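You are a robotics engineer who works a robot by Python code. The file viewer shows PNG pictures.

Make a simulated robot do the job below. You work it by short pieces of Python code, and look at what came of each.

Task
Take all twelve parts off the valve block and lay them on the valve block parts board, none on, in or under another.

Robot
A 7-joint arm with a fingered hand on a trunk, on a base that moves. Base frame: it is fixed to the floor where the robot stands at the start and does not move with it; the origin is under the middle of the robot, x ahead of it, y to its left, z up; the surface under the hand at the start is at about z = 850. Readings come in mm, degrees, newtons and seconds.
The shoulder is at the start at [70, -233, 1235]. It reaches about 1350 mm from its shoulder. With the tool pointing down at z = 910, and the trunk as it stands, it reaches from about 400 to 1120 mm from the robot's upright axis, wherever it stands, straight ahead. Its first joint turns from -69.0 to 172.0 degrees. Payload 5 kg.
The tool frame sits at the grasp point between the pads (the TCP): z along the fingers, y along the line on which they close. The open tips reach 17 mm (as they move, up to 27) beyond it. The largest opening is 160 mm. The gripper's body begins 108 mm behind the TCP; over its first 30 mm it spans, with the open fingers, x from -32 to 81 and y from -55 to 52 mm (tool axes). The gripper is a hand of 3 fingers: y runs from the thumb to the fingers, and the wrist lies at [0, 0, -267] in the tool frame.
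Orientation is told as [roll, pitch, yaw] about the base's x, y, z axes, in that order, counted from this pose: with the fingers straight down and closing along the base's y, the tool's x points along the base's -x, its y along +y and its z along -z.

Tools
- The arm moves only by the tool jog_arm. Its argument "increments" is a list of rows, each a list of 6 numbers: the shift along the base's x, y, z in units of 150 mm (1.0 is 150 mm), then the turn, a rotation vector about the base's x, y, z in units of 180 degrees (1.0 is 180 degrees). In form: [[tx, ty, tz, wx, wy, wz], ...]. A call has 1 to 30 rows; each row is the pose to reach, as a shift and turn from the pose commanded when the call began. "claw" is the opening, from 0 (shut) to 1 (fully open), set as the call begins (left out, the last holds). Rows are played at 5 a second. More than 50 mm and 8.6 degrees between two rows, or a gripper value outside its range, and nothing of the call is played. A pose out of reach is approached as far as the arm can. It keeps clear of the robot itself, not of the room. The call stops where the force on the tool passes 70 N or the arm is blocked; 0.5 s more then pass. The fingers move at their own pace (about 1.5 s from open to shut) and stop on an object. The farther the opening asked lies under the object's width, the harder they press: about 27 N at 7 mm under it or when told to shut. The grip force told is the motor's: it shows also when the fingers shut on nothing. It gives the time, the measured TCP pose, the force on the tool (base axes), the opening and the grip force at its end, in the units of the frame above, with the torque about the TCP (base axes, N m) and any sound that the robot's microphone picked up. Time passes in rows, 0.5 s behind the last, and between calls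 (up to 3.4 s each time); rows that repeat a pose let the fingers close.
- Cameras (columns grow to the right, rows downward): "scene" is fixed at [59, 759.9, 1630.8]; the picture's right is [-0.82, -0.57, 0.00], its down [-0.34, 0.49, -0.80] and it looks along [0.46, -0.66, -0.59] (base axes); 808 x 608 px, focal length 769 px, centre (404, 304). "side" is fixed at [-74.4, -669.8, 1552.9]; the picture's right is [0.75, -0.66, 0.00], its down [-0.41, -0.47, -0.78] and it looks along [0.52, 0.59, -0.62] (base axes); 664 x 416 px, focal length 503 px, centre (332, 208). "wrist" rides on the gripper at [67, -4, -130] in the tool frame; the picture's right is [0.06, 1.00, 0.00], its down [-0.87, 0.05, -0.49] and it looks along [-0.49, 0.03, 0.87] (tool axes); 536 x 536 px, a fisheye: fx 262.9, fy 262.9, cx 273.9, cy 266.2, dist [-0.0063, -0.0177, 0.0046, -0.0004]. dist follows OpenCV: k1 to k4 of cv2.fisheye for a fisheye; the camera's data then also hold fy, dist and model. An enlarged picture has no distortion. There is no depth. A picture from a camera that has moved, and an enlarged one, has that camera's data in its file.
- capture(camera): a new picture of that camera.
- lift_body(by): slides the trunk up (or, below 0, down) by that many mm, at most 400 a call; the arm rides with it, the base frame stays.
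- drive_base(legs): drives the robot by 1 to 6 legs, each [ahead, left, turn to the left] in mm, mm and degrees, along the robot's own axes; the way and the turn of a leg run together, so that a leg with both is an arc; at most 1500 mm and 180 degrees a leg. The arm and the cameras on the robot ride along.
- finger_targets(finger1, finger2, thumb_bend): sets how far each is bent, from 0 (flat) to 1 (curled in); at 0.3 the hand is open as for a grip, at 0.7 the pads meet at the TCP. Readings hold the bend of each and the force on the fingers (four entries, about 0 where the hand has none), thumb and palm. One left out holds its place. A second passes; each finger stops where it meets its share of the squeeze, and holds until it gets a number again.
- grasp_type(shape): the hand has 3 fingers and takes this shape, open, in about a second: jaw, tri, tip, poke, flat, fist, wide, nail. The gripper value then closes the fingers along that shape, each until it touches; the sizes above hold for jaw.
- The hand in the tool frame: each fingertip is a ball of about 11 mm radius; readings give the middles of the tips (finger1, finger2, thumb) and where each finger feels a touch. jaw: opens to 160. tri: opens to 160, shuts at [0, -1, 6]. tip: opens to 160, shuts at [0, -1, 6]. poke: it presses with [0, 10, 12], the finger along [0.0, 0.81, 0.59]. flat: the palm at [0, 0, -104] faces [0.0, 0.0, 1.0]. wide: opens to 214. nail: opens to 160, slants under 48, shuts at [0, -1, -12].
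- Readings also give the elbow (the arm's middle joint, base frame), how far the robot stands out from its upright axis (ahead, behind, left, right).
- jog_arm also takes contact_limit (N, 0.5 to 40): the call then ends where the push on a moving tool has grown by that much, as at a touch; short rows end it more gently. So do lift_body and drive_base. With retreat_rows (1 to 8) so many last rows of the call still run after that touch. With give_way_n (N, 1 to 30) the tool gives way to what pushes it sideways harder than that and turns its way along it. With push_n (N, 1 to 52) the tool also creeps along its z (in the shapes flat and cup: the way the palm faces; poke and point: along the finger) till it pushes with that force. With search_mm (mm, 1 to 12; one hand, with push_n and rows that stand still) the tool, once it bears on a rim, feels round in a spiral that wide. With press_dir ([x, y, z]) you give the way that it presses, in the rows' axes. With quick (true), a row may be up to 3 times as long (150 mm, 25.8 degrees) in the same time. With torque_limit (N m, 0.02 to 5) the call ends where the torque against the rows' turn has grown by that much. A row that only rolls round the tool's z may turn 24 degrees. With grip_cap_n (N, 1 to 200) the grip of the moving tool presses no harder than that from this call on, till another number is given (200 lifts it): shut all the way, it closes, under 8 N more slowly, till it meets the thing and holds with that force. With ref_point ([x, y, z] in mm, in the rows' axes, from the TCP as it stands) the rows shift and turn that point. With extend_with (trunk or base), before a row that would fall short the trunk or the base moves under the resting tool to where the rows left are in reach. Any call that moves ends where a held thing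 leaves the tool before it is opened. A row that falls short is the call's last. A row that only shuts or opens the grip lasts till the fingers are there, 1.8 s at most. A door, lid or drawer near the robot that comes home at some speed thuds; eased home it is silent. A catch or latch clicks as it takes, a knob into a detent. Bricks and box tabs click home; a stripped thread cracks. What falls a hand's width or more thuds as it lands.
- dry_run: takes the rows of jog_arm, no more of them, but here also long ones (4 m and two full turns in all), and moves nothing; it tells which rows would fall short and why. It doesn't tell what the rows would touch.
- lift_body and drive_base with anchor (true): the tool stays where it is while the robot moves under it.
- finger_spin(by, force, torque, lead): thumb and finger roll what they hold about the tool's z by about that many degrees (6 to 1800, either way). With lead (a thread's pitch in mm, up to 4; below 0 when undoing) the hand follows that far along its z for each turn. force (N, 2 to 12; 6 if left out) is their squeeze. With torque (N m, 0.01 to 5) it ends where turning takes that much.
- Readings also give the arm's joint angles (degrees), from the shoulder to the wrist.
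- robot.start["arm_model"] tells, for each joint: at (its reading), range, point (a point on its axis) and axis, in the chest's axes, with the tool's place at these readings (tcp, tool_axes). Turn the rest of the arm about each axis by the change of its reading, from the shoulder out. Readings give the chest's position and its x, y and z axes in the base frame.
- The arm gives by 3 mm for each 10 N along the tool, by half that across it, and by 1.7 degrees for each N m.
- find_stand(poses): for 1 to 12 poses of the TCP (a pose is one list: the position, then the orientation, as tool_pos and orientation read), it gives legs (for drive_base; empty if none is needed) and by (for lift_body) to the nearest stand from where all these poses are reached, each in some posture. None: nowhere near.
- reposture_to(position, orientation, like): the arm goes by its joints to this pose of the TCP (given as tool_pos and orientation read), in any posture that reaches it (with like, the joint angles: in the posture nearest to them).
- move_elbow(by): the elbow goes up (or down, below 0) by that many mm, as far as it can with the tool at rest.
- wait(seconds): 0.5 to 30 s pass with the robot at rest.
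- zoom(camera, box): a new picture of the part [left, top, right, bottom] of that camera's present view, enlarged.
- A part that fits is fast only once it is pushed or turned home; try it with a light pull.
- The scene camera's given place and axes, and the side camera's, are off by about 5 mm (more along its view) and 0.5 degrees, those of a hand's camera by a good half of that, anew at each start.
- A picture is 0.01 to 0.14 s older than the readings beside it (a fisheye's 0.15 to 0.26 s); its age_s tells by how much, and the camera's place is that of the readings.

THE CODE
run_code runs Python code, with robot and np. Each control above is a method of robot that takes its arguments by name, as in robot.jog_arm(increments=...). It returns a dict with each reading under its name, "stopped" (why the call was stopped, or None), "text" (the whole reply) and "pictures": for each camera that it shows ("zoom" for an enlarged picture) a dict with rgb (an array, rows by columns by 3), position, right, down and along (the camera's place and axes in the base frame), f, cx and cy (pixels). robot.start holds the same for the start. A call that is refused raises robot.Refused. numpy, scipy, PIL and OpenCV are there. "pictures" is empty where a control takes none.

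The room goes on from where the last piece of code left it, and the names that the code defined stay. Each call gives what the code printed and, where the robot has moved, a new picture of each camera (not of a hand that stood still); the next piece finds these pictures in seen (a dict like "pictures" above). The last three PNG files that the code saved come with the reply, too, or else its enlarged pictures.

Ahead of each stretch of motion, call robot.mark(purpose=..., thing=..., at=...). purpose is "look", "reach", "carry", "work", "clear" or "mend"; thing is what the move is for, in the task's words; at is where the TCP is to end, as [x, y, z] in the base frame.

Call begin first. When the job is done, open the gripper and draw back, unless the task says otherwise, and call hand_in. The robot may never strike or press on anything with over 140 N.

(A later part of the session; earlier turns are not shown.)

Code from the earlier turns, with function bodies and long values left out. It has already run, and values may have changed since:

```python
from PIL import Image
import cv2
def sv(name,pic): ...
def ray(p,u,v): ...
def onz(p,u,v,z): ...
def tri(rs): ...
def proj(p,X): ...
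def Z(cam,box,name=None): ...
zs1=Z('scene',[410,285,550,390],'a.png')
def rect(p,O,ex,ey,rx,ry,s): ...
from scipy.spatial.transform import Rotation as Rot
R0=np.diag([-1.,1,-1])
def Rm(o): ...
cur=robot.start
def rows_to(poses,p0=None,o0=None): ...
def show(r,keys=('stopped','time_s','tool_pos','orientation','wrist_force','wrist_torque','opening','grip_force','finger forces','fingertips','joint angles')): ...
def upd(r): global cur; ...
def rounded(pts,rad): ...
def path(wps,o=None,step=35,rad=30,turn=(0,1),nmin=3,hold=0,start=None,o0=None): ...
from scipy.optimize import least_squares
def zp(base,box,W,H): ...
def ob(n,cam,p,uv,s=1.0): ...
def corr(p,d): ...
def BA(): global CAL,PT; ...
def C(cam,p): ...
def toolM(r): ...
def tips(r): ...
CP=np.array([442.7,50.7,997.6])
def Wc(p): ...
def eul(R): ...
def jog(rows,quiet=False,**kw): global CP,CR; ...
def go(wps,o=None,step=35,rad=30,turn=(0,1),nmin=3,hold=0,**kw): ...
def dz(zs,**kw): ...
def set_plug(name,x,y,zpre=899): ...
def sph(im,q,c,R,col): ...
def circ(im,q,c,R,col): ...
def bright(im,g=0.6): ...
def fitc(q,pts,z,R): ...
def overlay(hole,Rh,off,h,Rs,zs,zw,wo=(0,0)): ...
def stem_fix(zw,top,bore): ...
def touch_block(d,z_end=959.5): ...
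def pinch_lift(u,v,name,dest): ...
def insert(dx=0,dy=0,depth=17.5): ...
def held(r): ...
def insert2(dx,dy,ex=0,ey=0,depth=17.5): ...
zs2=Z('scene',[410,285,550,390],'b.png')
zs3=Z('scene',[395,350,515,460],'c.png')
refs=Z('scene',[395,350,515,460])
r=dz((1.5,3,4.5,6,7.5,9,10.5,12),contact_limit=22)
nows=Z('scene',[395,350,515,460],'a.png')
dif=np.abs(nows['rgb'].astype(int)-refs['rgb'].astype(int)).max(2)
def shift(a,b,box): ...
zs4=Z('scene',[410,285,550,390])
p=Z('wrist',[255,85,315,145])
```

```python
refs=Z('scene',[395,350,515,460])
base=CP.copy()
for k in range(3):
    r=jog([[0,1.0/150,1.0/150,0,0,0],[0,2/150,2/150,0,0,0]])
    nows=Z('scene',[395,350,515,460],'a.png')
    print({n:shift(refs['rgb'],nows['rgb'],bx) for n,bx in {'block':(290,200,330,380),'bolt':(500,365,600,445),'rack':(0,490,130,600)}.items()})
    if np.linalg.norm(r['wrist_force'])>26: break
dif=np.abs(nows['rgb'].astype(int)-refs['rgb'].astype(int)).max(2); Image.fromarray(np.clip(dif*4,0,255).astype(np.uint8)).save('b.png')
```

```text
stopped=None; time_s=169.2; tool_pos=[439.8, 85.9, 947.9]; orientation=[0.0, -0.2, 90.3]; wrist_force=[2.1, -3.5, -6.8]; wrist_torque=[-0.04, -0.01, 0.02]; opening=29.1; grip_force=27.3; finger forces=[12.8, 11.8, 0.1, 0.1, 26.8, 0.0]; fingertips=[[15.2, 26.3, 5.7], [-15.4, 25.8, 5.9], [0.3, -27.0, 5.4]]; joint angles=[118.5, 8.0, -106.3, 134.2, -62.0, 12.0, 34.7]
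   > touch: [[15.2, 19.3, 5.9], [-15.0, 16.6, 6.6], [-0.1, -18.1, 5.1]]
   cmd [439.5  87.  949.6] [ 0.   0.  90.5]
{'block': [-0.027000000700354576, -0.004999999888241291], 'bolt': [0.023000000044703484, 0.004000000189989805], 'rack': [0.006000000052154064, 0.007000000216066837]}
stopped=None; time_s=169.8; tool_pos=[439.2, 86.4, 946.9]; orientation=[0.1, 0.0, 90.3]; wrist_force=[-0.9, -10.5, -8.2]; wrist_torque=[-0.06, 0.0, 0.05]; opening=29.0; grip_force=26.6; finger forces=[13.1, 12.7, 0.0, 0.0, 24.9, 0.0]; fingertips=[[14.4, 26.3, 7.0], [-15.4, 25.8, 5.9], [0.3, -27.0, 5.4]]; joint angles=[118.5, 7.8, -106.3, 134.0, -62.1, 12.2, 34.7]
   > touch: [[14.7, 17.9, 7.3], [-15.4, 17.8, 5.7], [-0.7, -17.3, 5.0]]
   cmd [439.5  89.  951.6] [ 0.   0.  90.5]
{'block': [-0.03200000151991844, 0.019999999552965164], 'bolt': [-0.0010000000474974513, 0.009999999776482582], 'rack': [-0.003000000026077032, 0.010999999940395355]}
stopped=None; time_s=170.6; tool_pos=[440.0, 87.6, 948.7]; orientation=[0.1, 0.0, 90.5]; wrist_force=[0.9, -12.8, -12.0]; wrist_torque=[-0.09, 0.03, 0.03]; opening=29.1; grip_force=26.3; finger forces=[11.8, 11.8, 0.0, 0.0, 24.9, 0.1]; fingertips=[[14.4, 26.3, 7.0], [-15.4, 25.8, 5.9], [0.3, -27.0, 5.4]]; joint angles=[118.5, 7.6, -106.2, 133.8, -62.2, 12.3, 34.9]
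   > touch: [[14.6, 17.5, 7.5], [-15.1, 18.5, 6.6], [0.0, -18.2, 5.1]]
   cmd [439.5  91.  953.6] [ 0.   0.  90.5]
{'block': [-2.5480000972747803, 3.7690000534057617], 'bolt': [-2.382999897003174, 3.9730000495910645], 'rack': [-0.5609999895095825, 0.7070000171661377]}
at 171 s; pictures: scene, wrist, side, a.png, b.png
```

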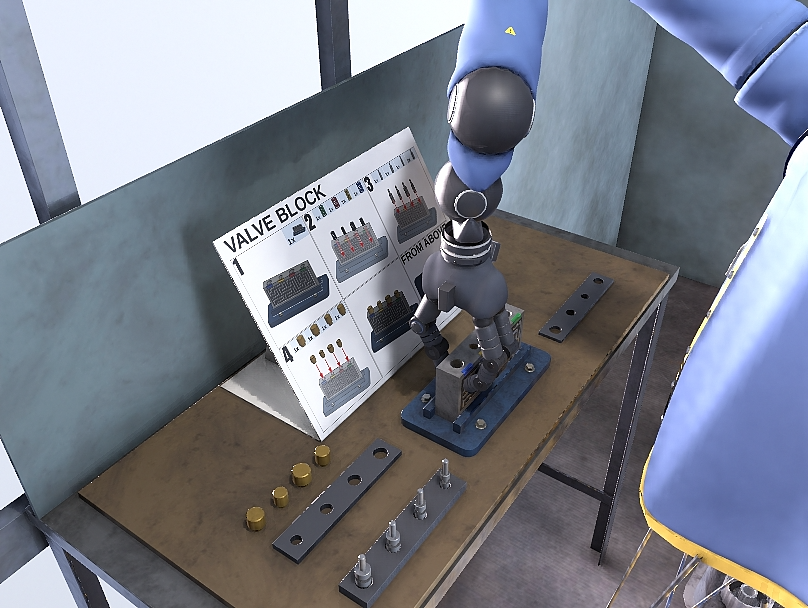

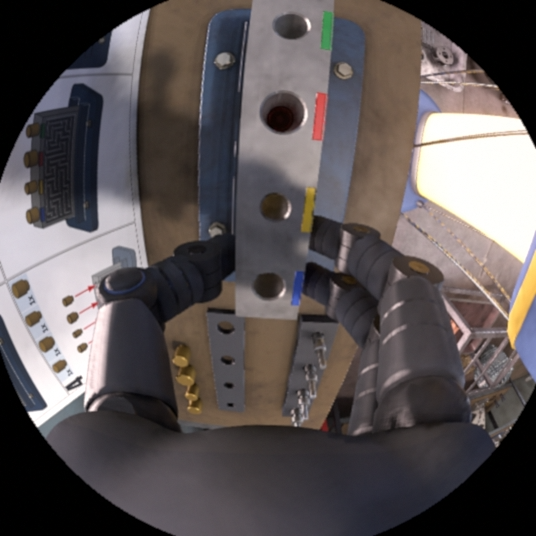

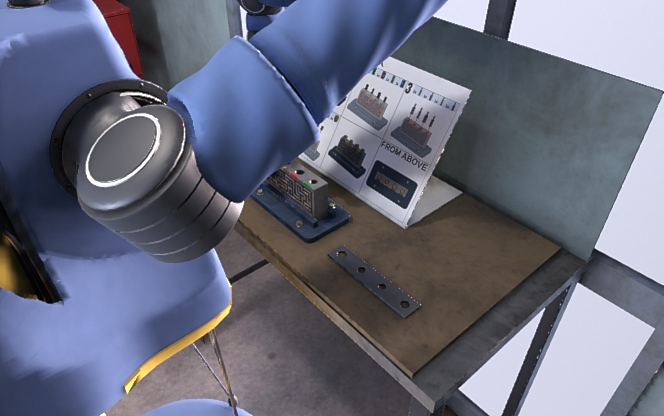

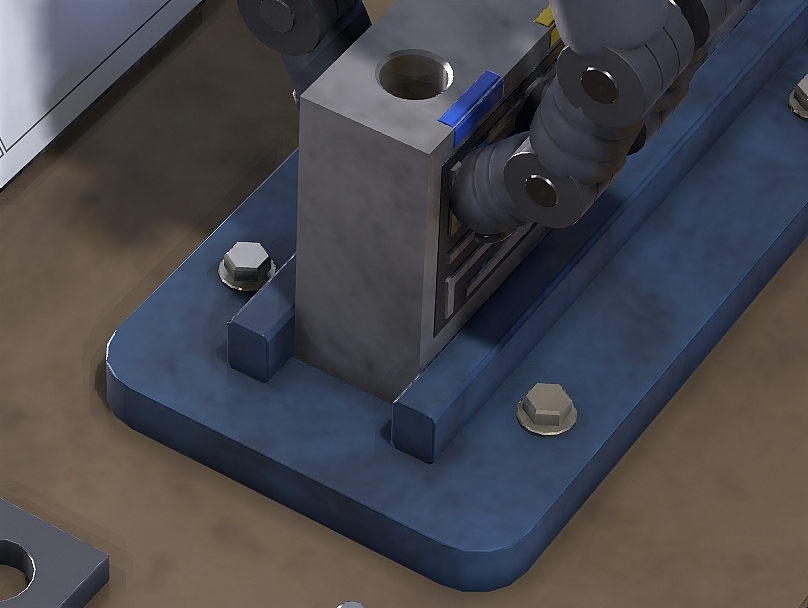

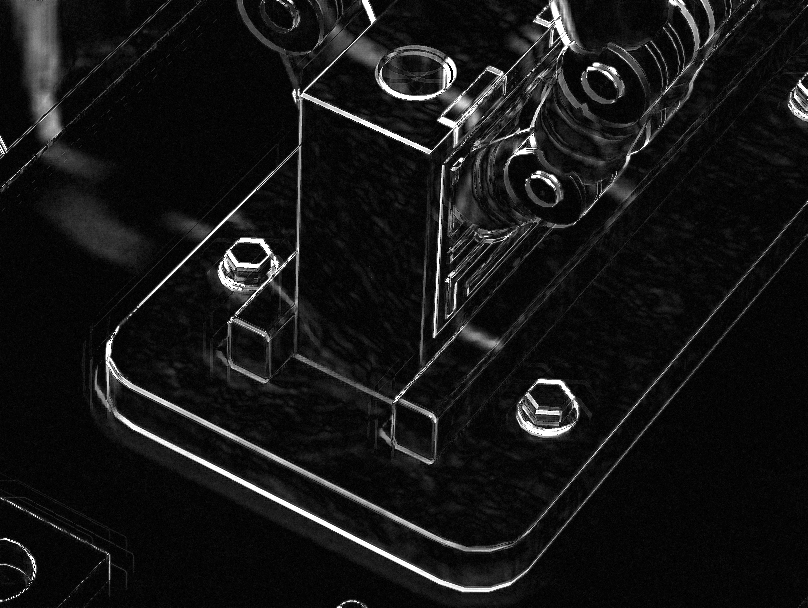

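```python
r=jog([[0,-2/150,0,0,0,0],[0,-4.5/150,1/150,0,0,0]]+[[0,-4.5/150,2/150,0,0,0]])
for k in range(4):
    r=dz((1,2,3,3,3))
    nows=Z('scene',[395,350,515,460],'a.png')
    s={n:shift(refs['rgb'],nows['rgb'],bx) for n,bx in {'bolt':(500,365,600,445),'rack':(0,490,130,600)}.items()}; print(s)
    if s['bolt'][1]<0.5 or abs(r['wrist_force'][2])>38: break
```

```text
stopped=None; time_s=171.7; tool_pos=[439.4, 88.0, 947.6]; orientation=[0.1, -0.2, 90.4]; wrist_force=[0.4, 4.8, -22.0]; wrist_torque=[0.03, 0.02, -0.02]; opening=28.9; grip_force=26.1; finger forces=[11.4, 10.9, 0.0, 0.0, 22.1, 0.1]; fingertips=[[14.4, 26.3, 7.0], [-15.4, 25.8, 5.9], [0.3, -27.0, 5.4]]; joint angles=[118.5, 8.0, -106.1, 134.1, -62.0, 12.1, 34.7]
   > touch: [[15.3, 18.3, 6.2], [-14.4, 18.1, 6.1], [-0.4, -18.3, 5.3]]
   cmd [439.5  86.5 955.6] [ 0.   0.  90.5]
stopped=None; time_s=172.8; tool_pos=[439.4, 86.2, 951.1]; orientation=[0.1, -0.3, 90.4]; wrist_force=[0.8, 4.7, -21.3]; wrist_torque=[0.03, 0.04, -0.03]; opening=28.6; grip_force=27.2; finger forces=[11.0, 11.0, 0.0, 0.1, 22.1, 0.0]; fingertips=[[14.4, 26.3, 7.0], [-15.4, 25.8, 5.9], [0.3, -27.0, 5.4]]; joint angles=[118.6, 8.3, -105.9, 134.3, -62.0, 12.3, 34.7]
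   > touch: [[14.6, 18.9, 7.3], [-15.1, 18.3, 6.6], [0.1, -17.1, 4.8]]
   cmd [439.5  86.5 958.6] [ 0.   0.  90.5]
{'bolt': [-2.9549999237060547, 5.744999885559082], 'rack': [-3.877000093460083, 3.622999906539917]}
stopped=None; time_s=173.9; tool_pos=[439.4, 85.3, 955.2]; orientation=[0.1, -0.2, 90.3]; wrist_force=[-1.1, 2.0, -22.4]; wrist_torque=[0.01, 0.07, 0.0]; opening=28.3; grip_force=26.7; finger forces=[11.5, 11.1, 0.0, 0.0, 21.8, 0.1]; fingertips=[[14.4, 26.3, 7.0], [-15.5, 24.9, 6.1], [0.3, -27.0, 5.4]]; joint angles=[118.9, 8.4, -105.7, 134.2, -62.2, 12.8, 34.7]
   > touch: [[14.8, 18.3, 7.0], [-14.9, 18.3, 6.6], [0.0, -18.4, 4.7]]
   cmd [439.5  86.5 961.6] [ 0.   0.  90.5]
{'bolt': [-2.8489999771118164, 5.388999938964844], 'rack': [-3.9110000133514404, 3.5840001106262207]}
stopped=None; time_s=175.0; tool_pos=[440.2, 87.0, 957.1]; orientation=[0.1, -0.3, 90.3]; wrist_force=[-1.1, 1.5, -22.9]; wrist_torque=[-0.02, 0.04, -0.01]; opening=28.5; grip_force=27.4; finger forces=[11.7, 11.2, 0.0, 0.0, 21.7, 0.0]; fingertips=[[14.4, 26.3, 7.0], [-14.7, 26.0, 6.4], [0.3, -27.0, 5.4]]; joint angles=[119.1, 8.5, -105.4, 134.2, -62.3, 13.1, 34.7]
   > touch: [[15.9, 17.8, 7.3], [-15.1, 18.2, 7.6], [0.5, -17.2, 5.0]]
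   cmd [439.5  86.5 964.6] [ 0.   0.  90.5]
{'bolt': [-5.716000080108643, 6.271999835968018], 'rack': [-4.053999900817871, 3.634999990463257]}
stopped=None; time_s=176.1; tool_pos=[440.7, 86.2, 962.0]; orientation=[0.1, -0.3, 90.3]; wrist_force=[2.3, 1.1, -21.7]; wrist_torque=[-0.02, 0.04, -0.01]; opening=28.3; grip_force=27.2; finger forces=[10.8, 10.5, 0.0, 0.0, 22.8, 0.0]; fingertips=[[14.4, 26.3, 7.0], [-14.7, 26.0, 6.4], [0.3, -27.0, 5.4]]; joint angles=[119.3, 8.6, -105.1, 134.2, -62.4, 13.5, 34.8]
   > touch: [[14.7, 18.5, 6.2], [-15.0, 17.6, 6.4], [0.2, -17.5, 4.9]]
   cmd [439.5  86.5 967.6] [ 0.   0.  90.5]
{'bolt': [-7.017000198364258, 7.320000171661377], 'rack': [-4.170000076293945, 3.6449999809265137]}
at 176 s; pictures: scene, wrist, side, a.png
```

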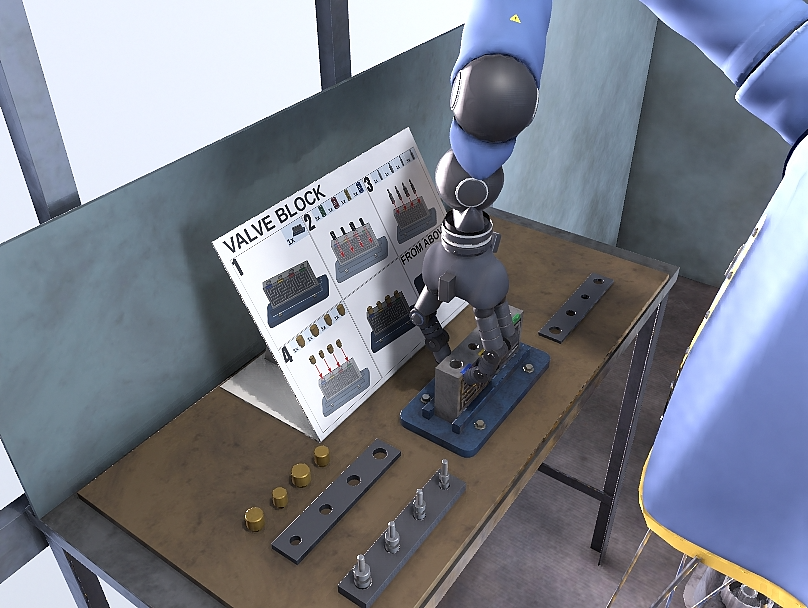

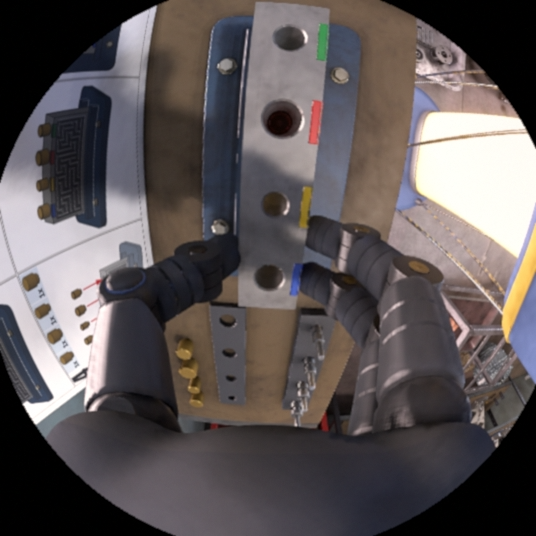

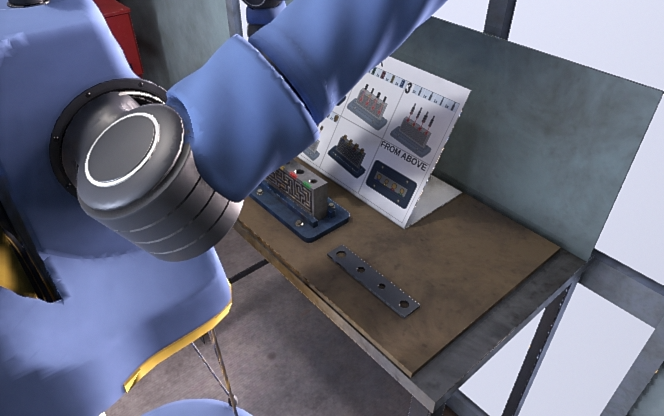

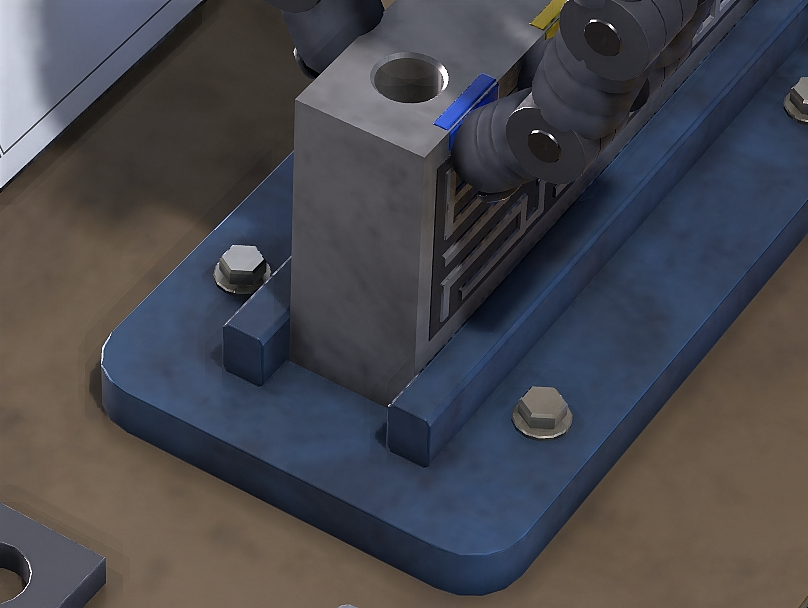

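```python
s0=robot.start['pictures']['scene']['rgb']; s1=robot.capture(camera='scene')['pictures']['scene']['rgb']
for n,bx in {'table leg':(560,470,630,570),'table corner L':(10,490,70,570),'wall post':(460,40,520,200),'board corner L':(70,470,130,520),'rackC':(530,265,620,345),'sheet':(330,340,400,420),'rackA':(270,500,335,565),'base bolt R':(515,355,555,385),'base bolt L':(465,410,495,440),'board corner R':(640,255,675,290)}.items():
    try: print(n,shift(s0,s1,bx))
    except Exception as e: print(n,'fail')
d0=robot.start['pictures']['side']['rgb']; d1=robot.capture(camera='side')['pictures']['side']['rgb']
for n,bx in {'table leg':(470,290,600,400),'rackC':(325,240,425,320),'sheet':(370,100,450,200),'base':(290,205,355,245),'board corner':(530,230,575,262)}.items(): print('side',n,shift(d0,d1,bx))
dif=np.abs(s0.astype(int)-s1.astype(int)).max(2); Image.fromarray(np.clip(dif*4,0,255).astype(np.uint8)).save('b.png')
Z('scene',[20,440,220,590],'a.png'); Z('side',[330,250,560,410],'c.png')
```

```text
table leg [-0.004999999888241291, 0.012000000104308128]
table corner L [0.013000000268220901, -0.02500000037252903]
wall post [-12.793999671936035, 4.991000175476074]
board corner L [-1.5770000219345093, -0.09000000357627869]
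rackC [-0.20000000298023224, 0.628000020980835]
sheet [-0.6949999928474426, 0.597000002861023]
rackA [-1.0010000467300415, 0.7039999961853027]
base bolt R [-1.2419999837875366, 1.1829999685287476]
base bolt L [-1.2269999980926514, 1.4110000133514404]
board corner R [0.10400000214576721, 0.28299999237060547]
side table leg [-0.027000000700354576, 0.09600000083446503]
side rackC [-0.7429999709129333, -0.3540000021457672]
side sheet [-0.45899999141693115, -0.2709999978542328]
side base [-0.6110000014305115, -0.9319999814033508]
side board corner [-0.1080000028014183, -0.8339999914169312]
at 176 s; pictures: b.png, a.png, c.png
```

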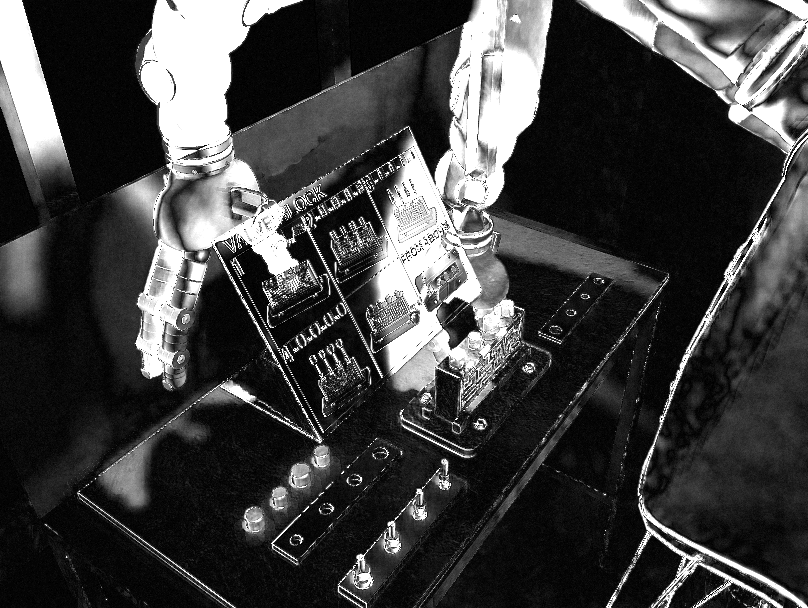

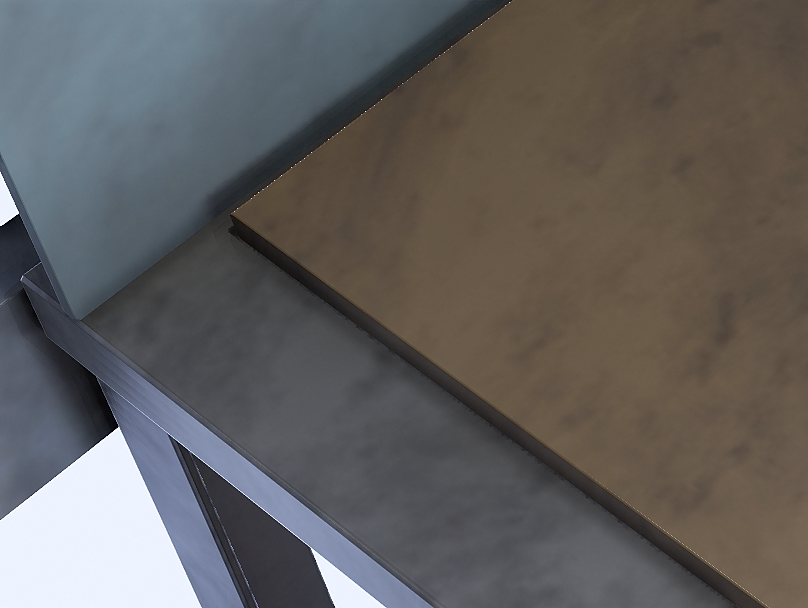

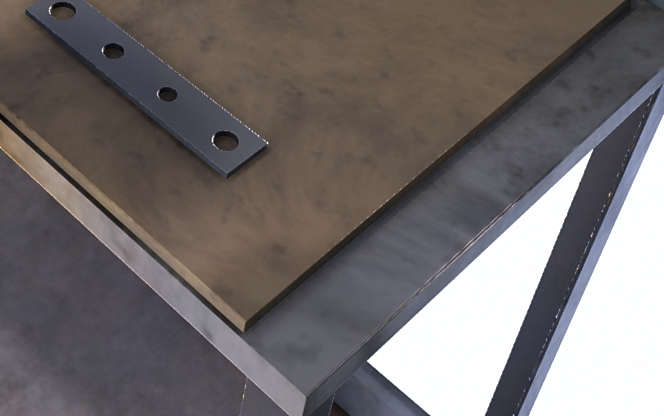

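```python
def tshift(a,b,box,m=40):
    g=lambda im: cv2.GaussianBlur(cv2.Laplacian(cv2.GaussianBlur(cv2.cvtColor(im,cv2.COLOR_RGB2GRAY).astype(np.float32),(0,0),1.2),cv2.CV_32F),(0,0),0.6)
    A=g(a)[box[1]:box[3],box[0]:box[2]]; B=cv2.copyMakeBorder(g(b),m,m,m,m,cv2.BORDER_CONSTANT)[box[1]:box[3]+2*m,box[0]:box[2]+2*m]
    R=cv2.matchTemplate(B,A,cv2.TM_CCORR_NORMED); _,mx,_,(x,y)=cv2.minMaxLoc(R)
    sub=lambda l,c,r_: 0.5*(l-r_)/(l-2*c+r_)
    dx=sub(*R[y,x-1:x+2]) if 0<x<2*m else 0; dy=sub(*R[y-1:y+2,x]) if 0<y<2*m else 0
    return round(float(x-m+dx),2),round(float(y-m+dy),2),round(mx,2)
BX={'boltFL':(505,370,595,445),'boltBL':(215,228,285,295),'rackA':(0,500,130,600)}
print({n:tshift(refs['rgb'],nows['rgb'],b) for n,b in BX.items()})
r=jog([[-x/150,0,-1.5/150,0,0,0] for x in (1,2.5,4,5.5,7,8,8,8)])
nows=Z('scene',[395,350,515,460],'a.png')
print({n:tshift(refs['rgb'],nows['rgb'],b) for n,b in BX.items()})
```

```text
{'boltFL': (-7.06, 7.34, 0.92), 'boltBL': (-7.52, 7.05, 0.89), 'rackA': (-4.15, 3.61, 0.92)}
stopped=None; time_s=177.8; tool_pos=[434.8, 87.3, 961.4]; orientation=[0.0, -0.3, 90.7]; wrist_force=[9.7, 1.1, -18.1]; wrist_torque=[-0.02, -0.02, 0.14]; opening=27.3; grip_force=27.0; finger forces=[9.5, 9.3, 0.1, 0.0, 27.9, 0.1]; fingertips=[[16.0, 23.7, 6.6], [-14.3, 23.9, 5.6], [0.2, -28.3, 6.4]]; joint angles=[119.4, 8.3, -104.7, 134.8, -62.5, 13.3, 35.5]
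   > touch: [[15.8, 16.8, 7.1], [-15.3, 17.2, 5.6], [0.8, -20.1, 6.5]]
   cmd [431.5  86.5 966.1] [ 0.   0.  90.5]
{'boltFL': (7.48, 12.85, 0.92), 'boltBL': (2.39, 16.55, 0.76), 'rackA': (-3.25, 3.94, 0.92)}
at 178 s; pictures: scene, wrist, side, a.png
```

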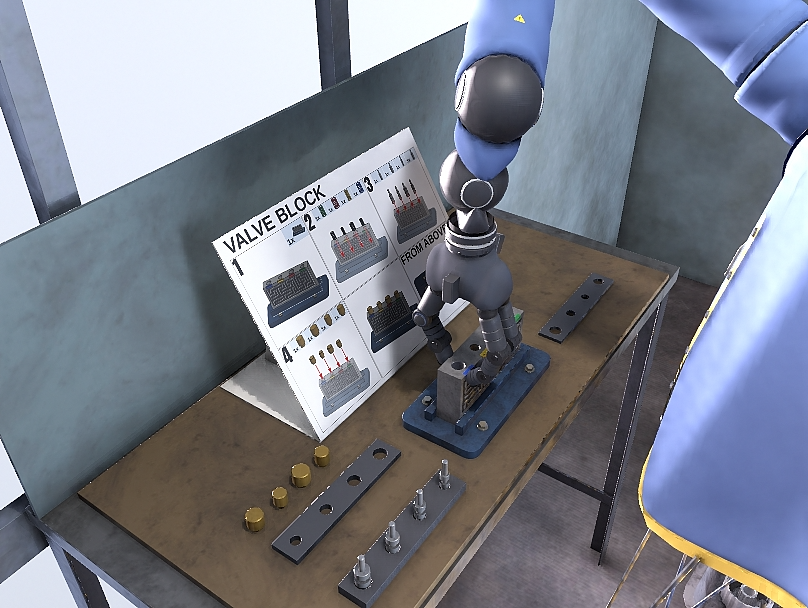

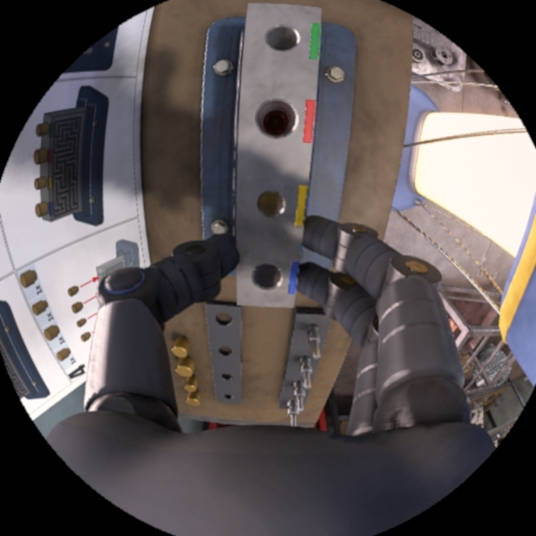

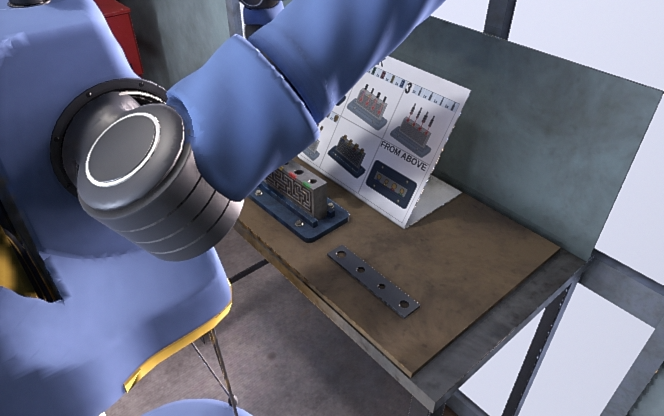

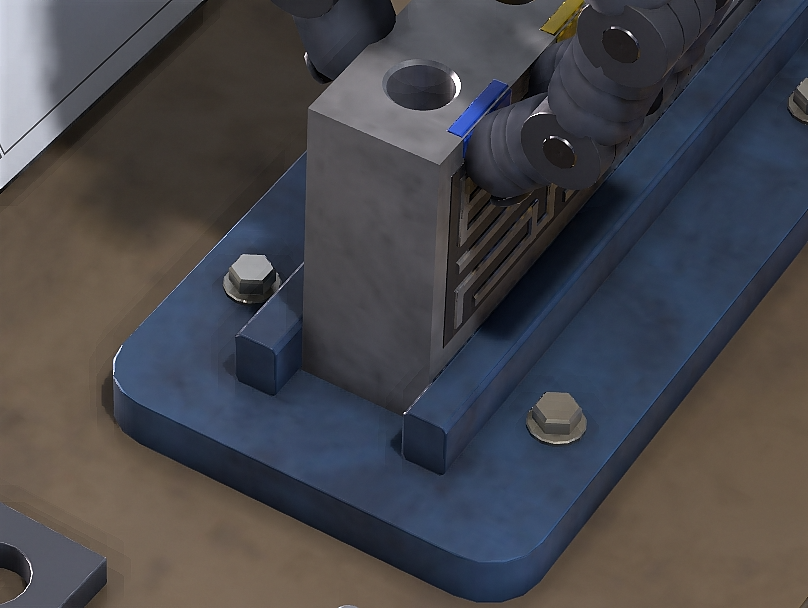

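```python
r=jog([[1.5/150,0,-2/150,0,0,0],[3/150,0,-4/150,0,0,0],[3.3/150,0,-4.5/150,0,0,0]])
robot.mark(purpose='reach',thing='valve block',at=[437.5,32,940])
r=go([[436.5,70,958],[437.5,32,940]],o=[0,0,91],step=14,claw=62/160,nmin=6)
zw5=Z('wrist',[180,40,380,240],'a.png'); zs5=Z('scene',[390,290,570,465],'b.png'); zd5=Z('side',[235,150,365,255],'c.png')
wfull=robot.capture(camera='wrist')['pictures']['wrist']
```

```text
stopped=None; time_s=178.6; tool_pos=[434.2, 87.7, 960.4]; orientation=[0.0, -0.3, 90.7]; wrist_force=[2.2, 1.0, -2.6]; wrist_torque=[-0.01, -0.01, 0.08]; opening=27.6; grip_force=27.2; finger forces=[12.7, 12.2, 0.0, 0.1, 27.2, 0.0]; fingertips=[[15.1, 25.1, 7.2], [-14.7, 25.4, 6.0], [-0.7, -28.2, 4.7]]; joint angles=[119.2, 8.4, -104.9, 134.6, -62.5, 13.2, 35.1]
   > touch: [[15.5, 17.1, 7.5], [-14.8, 17.2, 6.1], [0.1, -18.4, 4.4]]
   cmd [434.8  86.5 961.6] [ 0.   0.  90.5]
stopped=None; time_s=180.2; tool_pos=[436.7, 32.7, 939.1]; orientation=[-0.2, -0.1, 90.9]; wrist_force=[-0.2, 0.1, 0.0]; wrist_torque=[0.0, -0.01, 0.01]; opening=62.4; grip_force=0.0; finger forces=[0.0, 0.0, 0.0, 0.1, 0.0, 0.1]; fingertips=[[14.7, 41.8, 5.6], [-15.4, 41.8, 6.2], [-0.1, -43.1, 5.2]]; joint angles=[118.0, 13.3, -108.2, 138.6, -62.6, 9.6, 32.3]
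   cmd [437.5  32.  940. ] [ 0.  0. 91.]
at 180 s; pictures: scene, wrist, side, a.png, b.png, c.png
```

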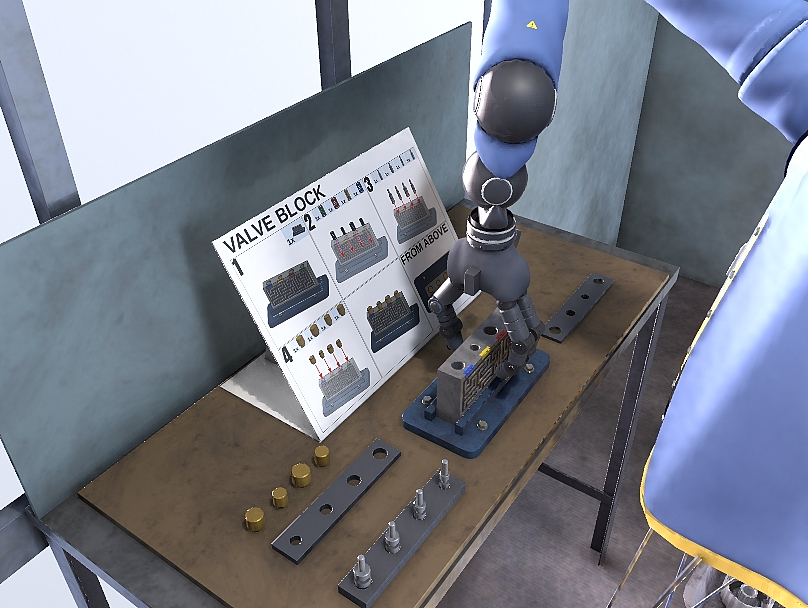

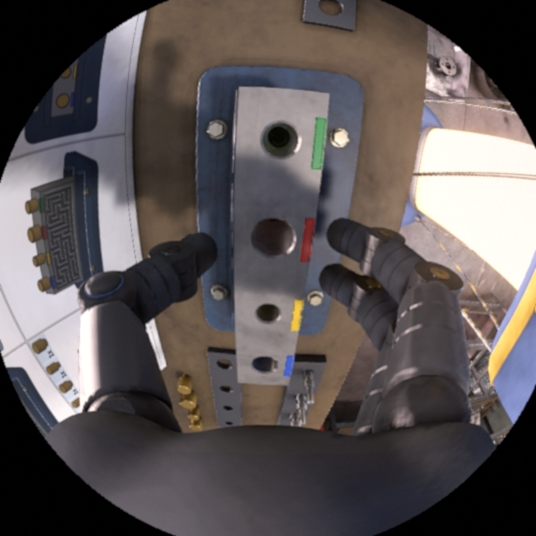

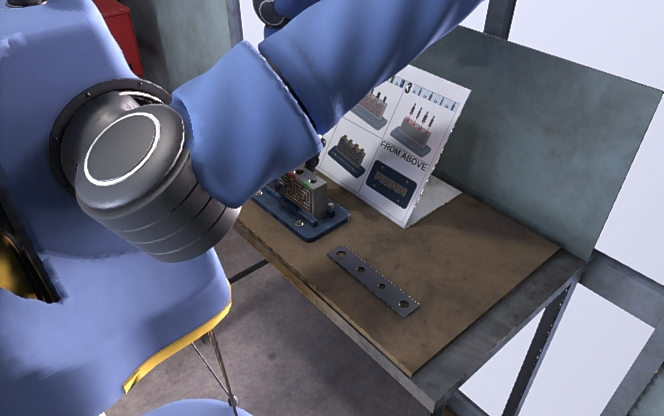

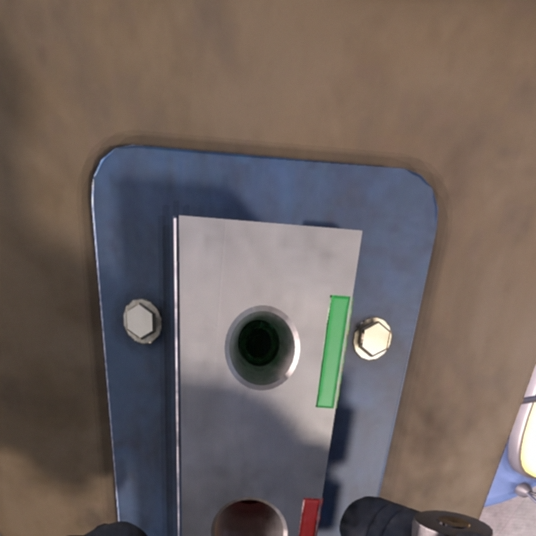

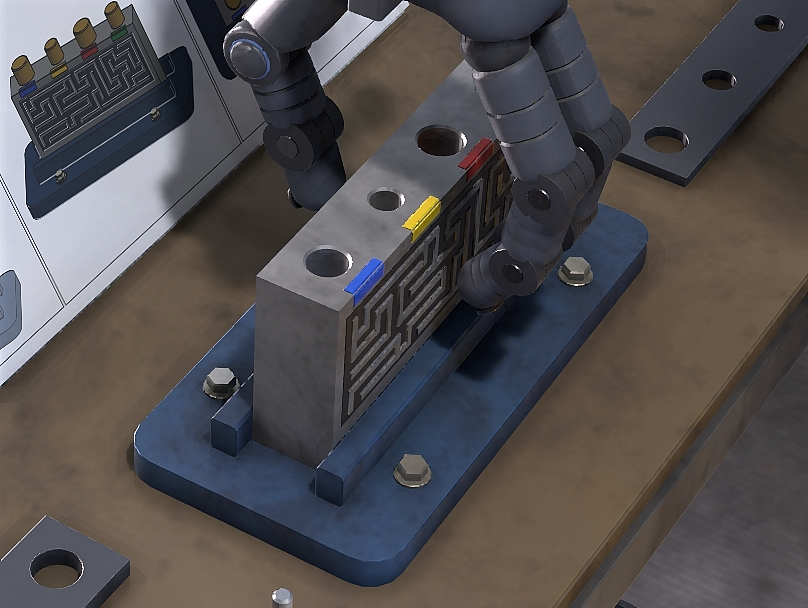

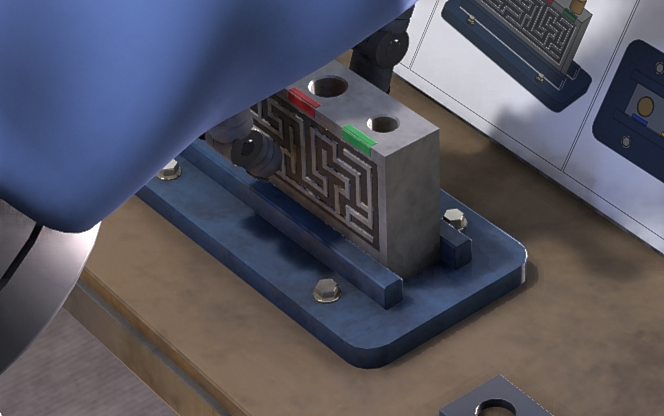

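```python
qs=C('scene',zs5); qd=C('side',zd5)
print('block corners',onz(qs,256,277,966),onz(qs,338,311,966),onz(qd,439,128,966),onz(qd,385,155,966))
for z in (880,881,882): print(z,'block foot',onz(qs,253,439,z))
print('plate front top',onz(qs,450,492,881),onz(qs,620,277,881),'front bottom',onz(qs,420,558,866),onz(qs,630,290,866))
print('plate left top',onz(qs,200,492,881),onz(qs,320,545,881),'left bottom',onz(qs,200,519,866),onz(qs,320,574,866))
print('plate back top',onz(qs,160,397,881),onz(qs,250,309,881))
print('plate right top',onz(qd,420,328,881),onz(qd,500,280,881),'bottom',onz(qd,420,346,866),onz(qd,500,297,866))
print('board edge',onz(qs,610,590,866),onz(qs,800,297,866),onz(qd,100,296,866),onz(qd,230,405,866))
qw=Wc(zw5); print('wrist plate',[onz(qw,*uv,880) for uv in ((92,220),(108,480),(436,225),(392,470),(270,155))],'board edge',onz(qw,484,530,865),onz(qw,534,370,865))
def base_lines(W=124,L=240,T=15,H=100,Rc=16):
    th=np.linspace(0,np.pi/2,6); pts=[]
    for (sx,sy,a0) in ((1,1,0),(-1,1,np.pi/2),(-1,-1,np.pi),(1,-1,1.5*np.pi)): pts+= [[sx*(W/2-Rc)+Rc*np.cos(a0+t),sy*(L/2-Rc)+Rc*np.sin(a0+t)] for t in th]
    pts=np.array(pts+pts[:1]); out=[np.c_[pts,np.zeros(len(pts))],np.c_[pts,np.full(len(pts),T)]]
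    b=np.array([[18,88],[-18,88],[-18,-88],[18,-88],[18,88]],float)
    out+=[np.c_[b,np.full(5,T)],np.c_[b,np.full(5,H)]]+[np.array([[x,y,T],[x,y,H]]) for x,y in b[:4]]
    return out
def draw_base(p,q,O,R,name,**kw):
    im=bright(p['rgb'],0.8).copy()
    for Ln in base_lines(**kw): cv2.polylines(im,[np.round(proj(q,O+Ln@R.T)*8).astype(np.int32)],False,(0,255,0),1,cv2.LINE_AA,3)
    Image.fromarray(im).save(name)
O=np.array([437.3,32.3,866]); Rb=Rm([0,0,0.5])
draw_base(zs5,qs,O,Rb,'a.png'); draw_base(zd5,qd,O,Rb,'b.png')
Z('scene',[440,430,600,560],'c.png')
```

```text
block corners [454.1 121.4 966. ] [418.9 120.3 966. ] [456.5 -54.4 966. ] [421.7 -54.1 966. ]
880 block foot [454.6 119.9 880. ]
881 block foot [454.1 120.7 881. ]
882 block foot [453.5 121.6 882. ]
plate front top [376.1 102.2 881. ] [378.4 -46.8 881. ] front bottom [375.  125.6 866. ] [377.5 -57.8 866. ]
plate left top [455.4 156.2 881. ] [403.  153.6 881. ] left bottom [455.4 156.1 866. ] [402.2 154.  866. ]
plate back top [497.6 121.8 881. ] [496.2  57.6 881. ]
plate right top [413.2 -89.3 881. ] [469.  -88.1 881. ] bottom [415.1 -86.9 866. ] [471.8 -85.4 866. ]
board edge [308.   99.3 866. ] [315.9 -94.4 866. ] [313.8  53.9 866. ] [316.1 -58.1 866. ]
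wrist plate [array([499.6, -66.9, 880. ]), array([501.1,  25. , 880. ]), array([380.5, -75. , 880. ]), array([375.5,  10.5, 880. ]), array([439.9, -88.5, 880. ])] board edge [316.3  40.7 865. ] [319.9 -33.1 865. ]
at 180 s; pictures: a.png, b.png, c.png
```

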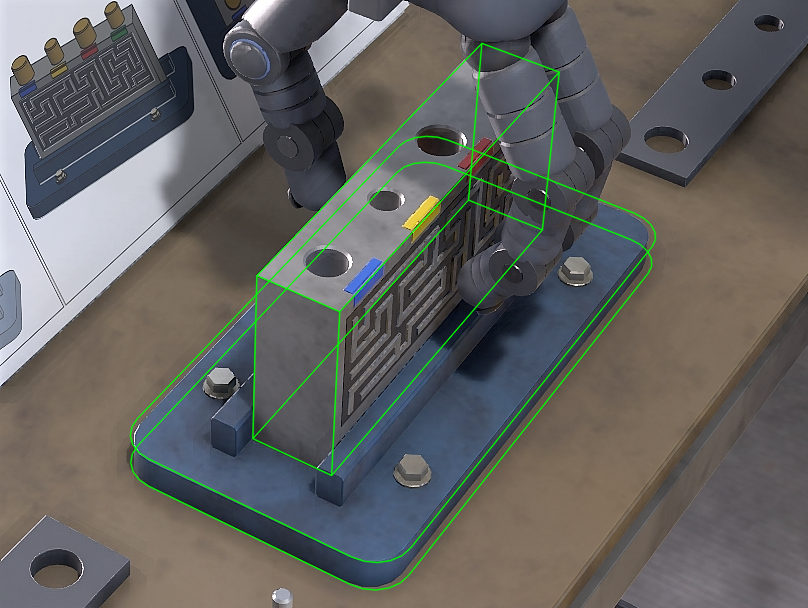

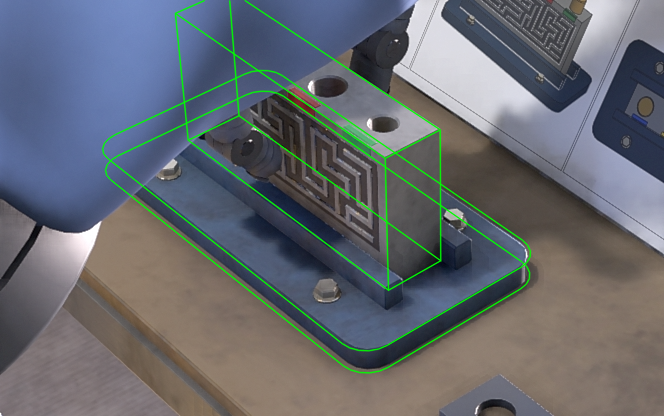

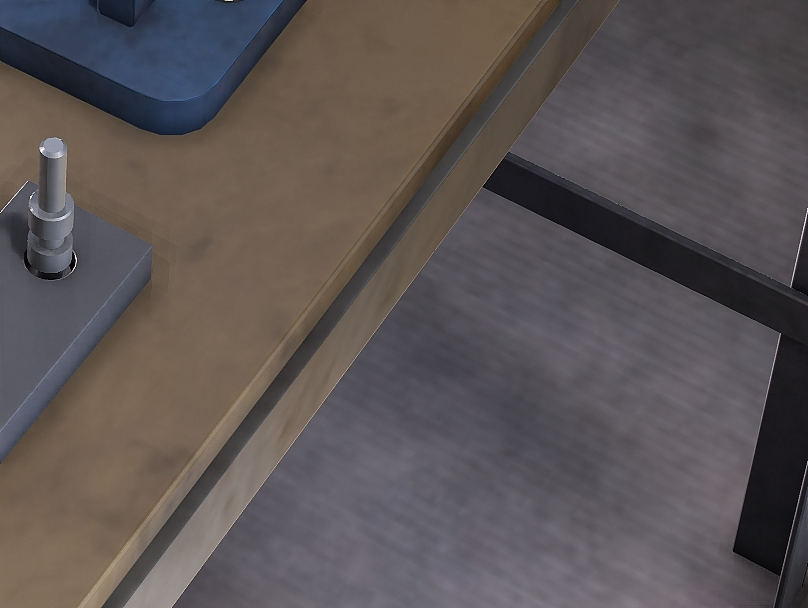

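```python
p=Z('scene',[470,440,550,500]); q=C('scene',p); Image.fromarray(bright(p['rgb'],0.7)).save('a.png')
row=p['rgb'][300].astype(float).mean(1); g=np.abs(np.convolve(row,[1,1,0,-1,-1],'same'))
pk=[i for i in range(5,800) if g[i]==g[i-4:i+5].max() and g[i]>8]; print([(i,int(row[i-4]),int(row[i+4])) for i in pk])
for i in pk: print(i,onz(q,i,300,865.7)[:2],onz(q,i,300,853.7)[:2])
A_,T_,H_,Z0=60.5,15.,100.,862.2
TH2=90+np.degrees(np.arctan2(A_-18,H_-T_))
def base_pose(th,xp):
    # returns origin (x,z) of the block frame when tipped by th about its back edge at xp
    def R2(t): t=np.radians(t); return np.array([[np.cos(t),np.sin(t)],[-np.sin(t),np.cos(t)]])
    if th<=90: piv,loc=np.array([xp,Z0]),np.array([A_,0])
    elif th<=TH2: piv,loc=np.array([xp+T_,Z0]),np.array([A_,T_])
    else: piv,loc=np.array([xp+T_+np.hypot(A_-18,H_-T_),Z0]),np.array([18,H_])
    return piv-R2(th)@loc,R2(th)
def tcp_at(th,xp,y,g=(-53,8.3),alpha=0):
    o,R=base_pose(th,xp); p=o+R@np.array(g); return [p[0],y,p[1]],[th-90+alpha,0,90]
poses=[[437,32,940,0,0,90],[343,32,945,0,0,90],[230,33,870,-90,0,90]]+[sum(map(list,tcp_at(t,404,33)),[]) for t in (0,20,45,70,90,TH2,135)]
print(np.array(poses)); print(robot.find_stand(poses=[list(map(float,x)) for x in poses])['text'])
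AM=robot.start['arm_model']
def fk(qd):
    R=np.eye(3); t=np.zeros(3); P=[]
    for i in range(7):
        p=np.array(AM['point'][i]); P.append(R@p+t); Ri=Rot.from_rotvec(np.array(AM['axis'][i])*np.radians(qd[i]-AM['at'][i])).as_matrix()
        t=R@(p-Ri@p)+t; R=R@Ri
    return R@np.array(AM['tcp'])+t,R@np.array(AM['tool_axes']).T,P
print(fk(cur['joint angles'])[0]+np.array(cur['chest position']),cur['tool_pos'])
LO,HI=np.array(AM['range']).T
def ik(pos,o,q0,chest):
    Rt=Rm(o)@R0
    def res(q):
        p,R,_=fk(q); u=(q-(LO+HI)/2)/((HI-LO)/2)
        return np.r_[(p+chest-pos),Rot.from_matrix(R@Rt.T).as_rotvec(degrees=True)*5,0.02*(q-q0),0.6*u**5]
    s=least_squares(res,np.clip(q0,LO+.1,HI-.1),bounds=(LO,HI)); return s.x,np.linalg.norm(s.fun[:6])
for bx,by,bz in ((-300,0,0),(-380,0,0),(-380,0,-150),(-450,0,-100)):
    chest=np.array([4.5+bx,by,1234+bz]); qq=np.array(cur['joint angles']); print('stand',bx,by,bz)
    for P_ in poses[:2]+[[260,33,980,-30,0,90],[220,33,920,-60,0,90]]+poses[2:]:
        qq,e=ik(np.array(P_[:3]),P_[3:],qq,chest); print('  ',np.round(P_[:4]),np.round(qq),round(e,1),'elbow',np.round(fk(qq)[2][3]+chest))
```

```text
[(494, 97, 86), (510, 93, 77), (536, 70, 55), (547, 50, 60), (560, 63, 72), (582, 89, 81), (676, 77, 25)]
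494 [322.2 128.8] [326.3 118.9]
510 [320.5 127.7] [324.6 117.7]
536 [317.7 125.8] [321.8 115.8]
547 [316.6 125. ] [320.7 115. ]
560 [315.2 124.1] [319.3 114.1]
582 [312.9 122.5] [316.9 112.5]
676 [303.  115.7] [306.9 105.6]
[[437.   32.  940.    0.    0.   90. ]
 [343.   32.  945.    0.    0.   90. ]
 [230.   33.  870.  -90.    0.   90. ]
 [290.5  33.  870.5 -90.    0.   90. ]
 [300.2  33.  908.8 -70.    0.   90. ]
 [329.6  33.  948.3 -45.    0.   90. ]
 [373.   33.  971.7 -20.    0.   90. ]
 [412.3  33.  975.7   0.    0.   90. ]
 [463.8  33.  966.7  26.6   0.   90. ]
 [499.4  33.  977.2  45.    0.   90. ]]
legs: [[-225.0, 150.0, 0.0]]
by: 200.0
[435.5  31.7 943.1] [436.7, 32.7, 939.1]
stand -300 0 0
   [437  32 940   0] [ 116.   14. -120.  101.  -62.   21.   -4.] 0.0 elbow [ 272. -333. 1467.]
   [343  32 945   0] [ 118.   16. -117.  114.  -62.   17.    6.] 0.0 elbow [ 261. -354. 1480.]
   [260  33 980 -30] [ 127.    6. -116.  139.  -67.  -13.   39.] 0.0 elbow [ 224. -259. 1566.]
   [220  33 920 -60] [ 125.  -23. -128.  144.  -84.  -33.   80.] 51.0 elbow [ 194.   14. 1510.]
   [230  33 870 -90] [ 121.  -23. -139.  140.  -84.  -48.   79.] 186.8 elbow [ 216.    9. 1477.]
   [290.  33. 870. -90.] [ 119.  -23. -144.  134.  -84.  -53.   78.] 160.6 elbow [ 227.    7. 1457.]
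   [300.  33. 909. -70.] [ 123.  -23. -138.  138.  -84.  -45.   79.] 61.8 elbow [ 209.    9. 1490.]
   [330.  33. 948. -45.] [ 127.   -4. -127.  136.  -69.  -32.   47.] 0.0 elbow [ 230. -165. 1551.]
   [373.  33. 972. -20.] [ 125.   13. -121.  122.  -59.   -1.   15.] 0.0 elbow [ 233. -326. 1540.]
   [412.  33. 976.   0.] [ 121.   14. -121.  105.  -60.   24.   -1.] 0.0 elbow [ 252. -334. 1506.]
   [464.  33. 967.  27.] [ 117.    2. -134.   77.  -65.   61.  -23.] 0.0 elbow [ 282. -221. 1467.]
   [499.  33. 977.  45.] [ 114.   -6. -147.   63.  -71.   84.  -39.] 44.0 elbow [ 290. -150. 1432.]
stand -380 0 0
   [437  32 940   0] [ 116.   10. -124.   89.  -61.   26.  -12.] 0.0 elbow [ 201. -299. 1460.]
   [343  32 945   0] [ 117.   14. -120.  104.  -62.   21.   -2.] 0.0 elbow [ 188. -335. 1475.]
   [260  33 980 -30] [ 125.   10. -119.  131.  -65.  -13.   26.] 0.0 elbow [ 155. -302. 1544.]
   [220  33 920 -60] [ 124.  -23. -135.  140.  -84.  -41.   79.] 15.9 elbow [ 124.   11. 1496.]
   [230  33 870 -90] [ 118.  -23. -146.  132.  -84.  -54.   78.] 152.2 elbow [ 151.    6. 1450.]
   [290.  33. 870. -90.] [ 117.  -23. -147.  127.  -84.  -53.   75.] 127.1 elbow [ 156.    5. 1440.]
   [300.  33. 909. -70.] [ 120.  -23. -144.  131.  -84.  -49.   77.] 28.2 elbow [ 143.    7. 1465.]
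   [330.  33. 948. -45.] [ 125.    2. -130.  128.  -62.  -32.   31.] 0.0 elbow [ 164. -224. 1537.]
   [373.  33. 972. -20.] [ 123.   13. -123.  112.  -57.    1.    6.] 0.0 elbow [ 164. -327. 1522.]
   [412.  33. 976.   0.] [ 119.   11. -123.   93.  -61.   27.   -9.] 0.0 elbow [ 186. -308. 1490.]
   [464.  33. 967.  27.] [ 114.   -8. -147.   59.  -67.   74.  -35.] 0.1 elbow [ 207. -135. 1433.]
   [499.  33. 977.  45.] [ 112.   -5. -147.   56.  -65.   83.  -34.] 82.6 elbow [ 218. -160. 1413.]
stand -380 0 -150
   [437  32 940   0] [ 126.    9. -123.   87.  -65.   37.  -15.] 0.0 elbow [ 152. -292. 1401.]
   [343  32 945   0] [ 129.   14. -119.  102.  -65.   34.   -4.] 0.0 elbow [ 129. -336. 1421.]
   [260  33 980 -30] [ 138.   15. -113.  129.  -65.    3.   21.] 0.0 elbow [  64. -345. 1489.]
   [220  33 920 -60] [ 154.  -23. -131.  144.  -58.  -30.   67.] 5.3 elbow [ -72.   13. 1531.]
   [230  33 870 -90] [ 138.  -23. -135.  142.  -84.  -43.   80.] 115.4 elbow [  48.   11. 1443.]
   [290.  33. 870. -90.] [ 134.  -23. -141.  136.  -84.  -49.   78.] 93.2 elbow [  75.    8. 1417.]
   [300.  33. 909. -70.] [ 138.  -21. -136.  138.  -80.  -41.   74.] 0.0 elbow [  54.   -8. 1449.]
   [330.  33. 948. -45.] [ 139.    8. -124.  129.  -60.  -17.   25.] 0.0 elbow [  72. -278. 1496.]
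   [373.  33. 972. -20.] [ 135.   14. -121.  110.  -59.   15.    3.] 0.0 elbow [  92. -337. 1464.]
   [412.  33. 976.   0.] [ 131.    9. -124.   90.  -64.   40.  -12.] 0.0 elbow [ 126. -294. 1434.]
   [464.  33. 967.  27.] [ 123.   -9. -147.   58.  -82.   80.  -50.] 19.9 elbow [ 168. -127. 1361.]
   [499.  33. 977.  45.] [ 111.   -2. -147.   44.   25.  115.   54.] 15.0 elbow [ 223. -198. 1262.]
stand -450 0 -100
   [437  32 940   0] [ 122.    5. -129.   76.  -62.   39.  -20.] 0.0 elbow [ 110. -249. 1411.]
   [343  32 945   0] [ 124.   11. -123.   92.  -62.   33.  -10.] 0.0 elbow [  90. -305. 1435.]
   [260  33 980 -30] [ 133.   14. -118.  122.  -62.   -2.   14.] 0.0 elbow [  36. -337. 1498.]
   [220  33 920 -60] [ 133.  -11. -131.  137.  -76.  -38.   59.] 0.0 elbow [  34.  -97. 1490.]
   [230  33 870 -90] [ 127.  -23. -145.  132.  -84.  -52.   78.] 102.6 elbow [  41.    6. 1421.]
   [290.  33. 870. -90.] [ 125.  -23. -147.  126.  -84.  -52.   75.] 79.6 elbow [  53.    5. 1402.]
   [300.  33. 909. -70.] [ 128.  -16. -141.  129.  -78.  -48.   63.] 0.0 elbow [  54.  -56. 1446.]
   [330.  33. 948. -45.] [ 131.    8. -128.  121.  -58.  -21.   18.] 0.0 elbow [  53. -283. 1490.]
   [373.  33. 972. -20.] [ 128.   12. -123.  102.  -58.   12.   -3.] 0.0 elbow [  66. -323. 1465.]
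   [412.  33. 976.   0.] [ 124.    6. -126.   80.  -65.   39.  -19.] 0.0 elbow [  96. -264. 1433.]
   [464.  33. 967.  27.] [ 116.   -9. -147.   48.  -80.   77.  -50.] 43.5 elbow [ 128. -123. 1350.]
   [499.  33. 977.  45.] [ 104.   -3. -147.   32.   27.  115.   54.] 48.9 elbow [ 170. -184. 1240.]
at 180 s; pictures: scene, wrist, side, a.png
```

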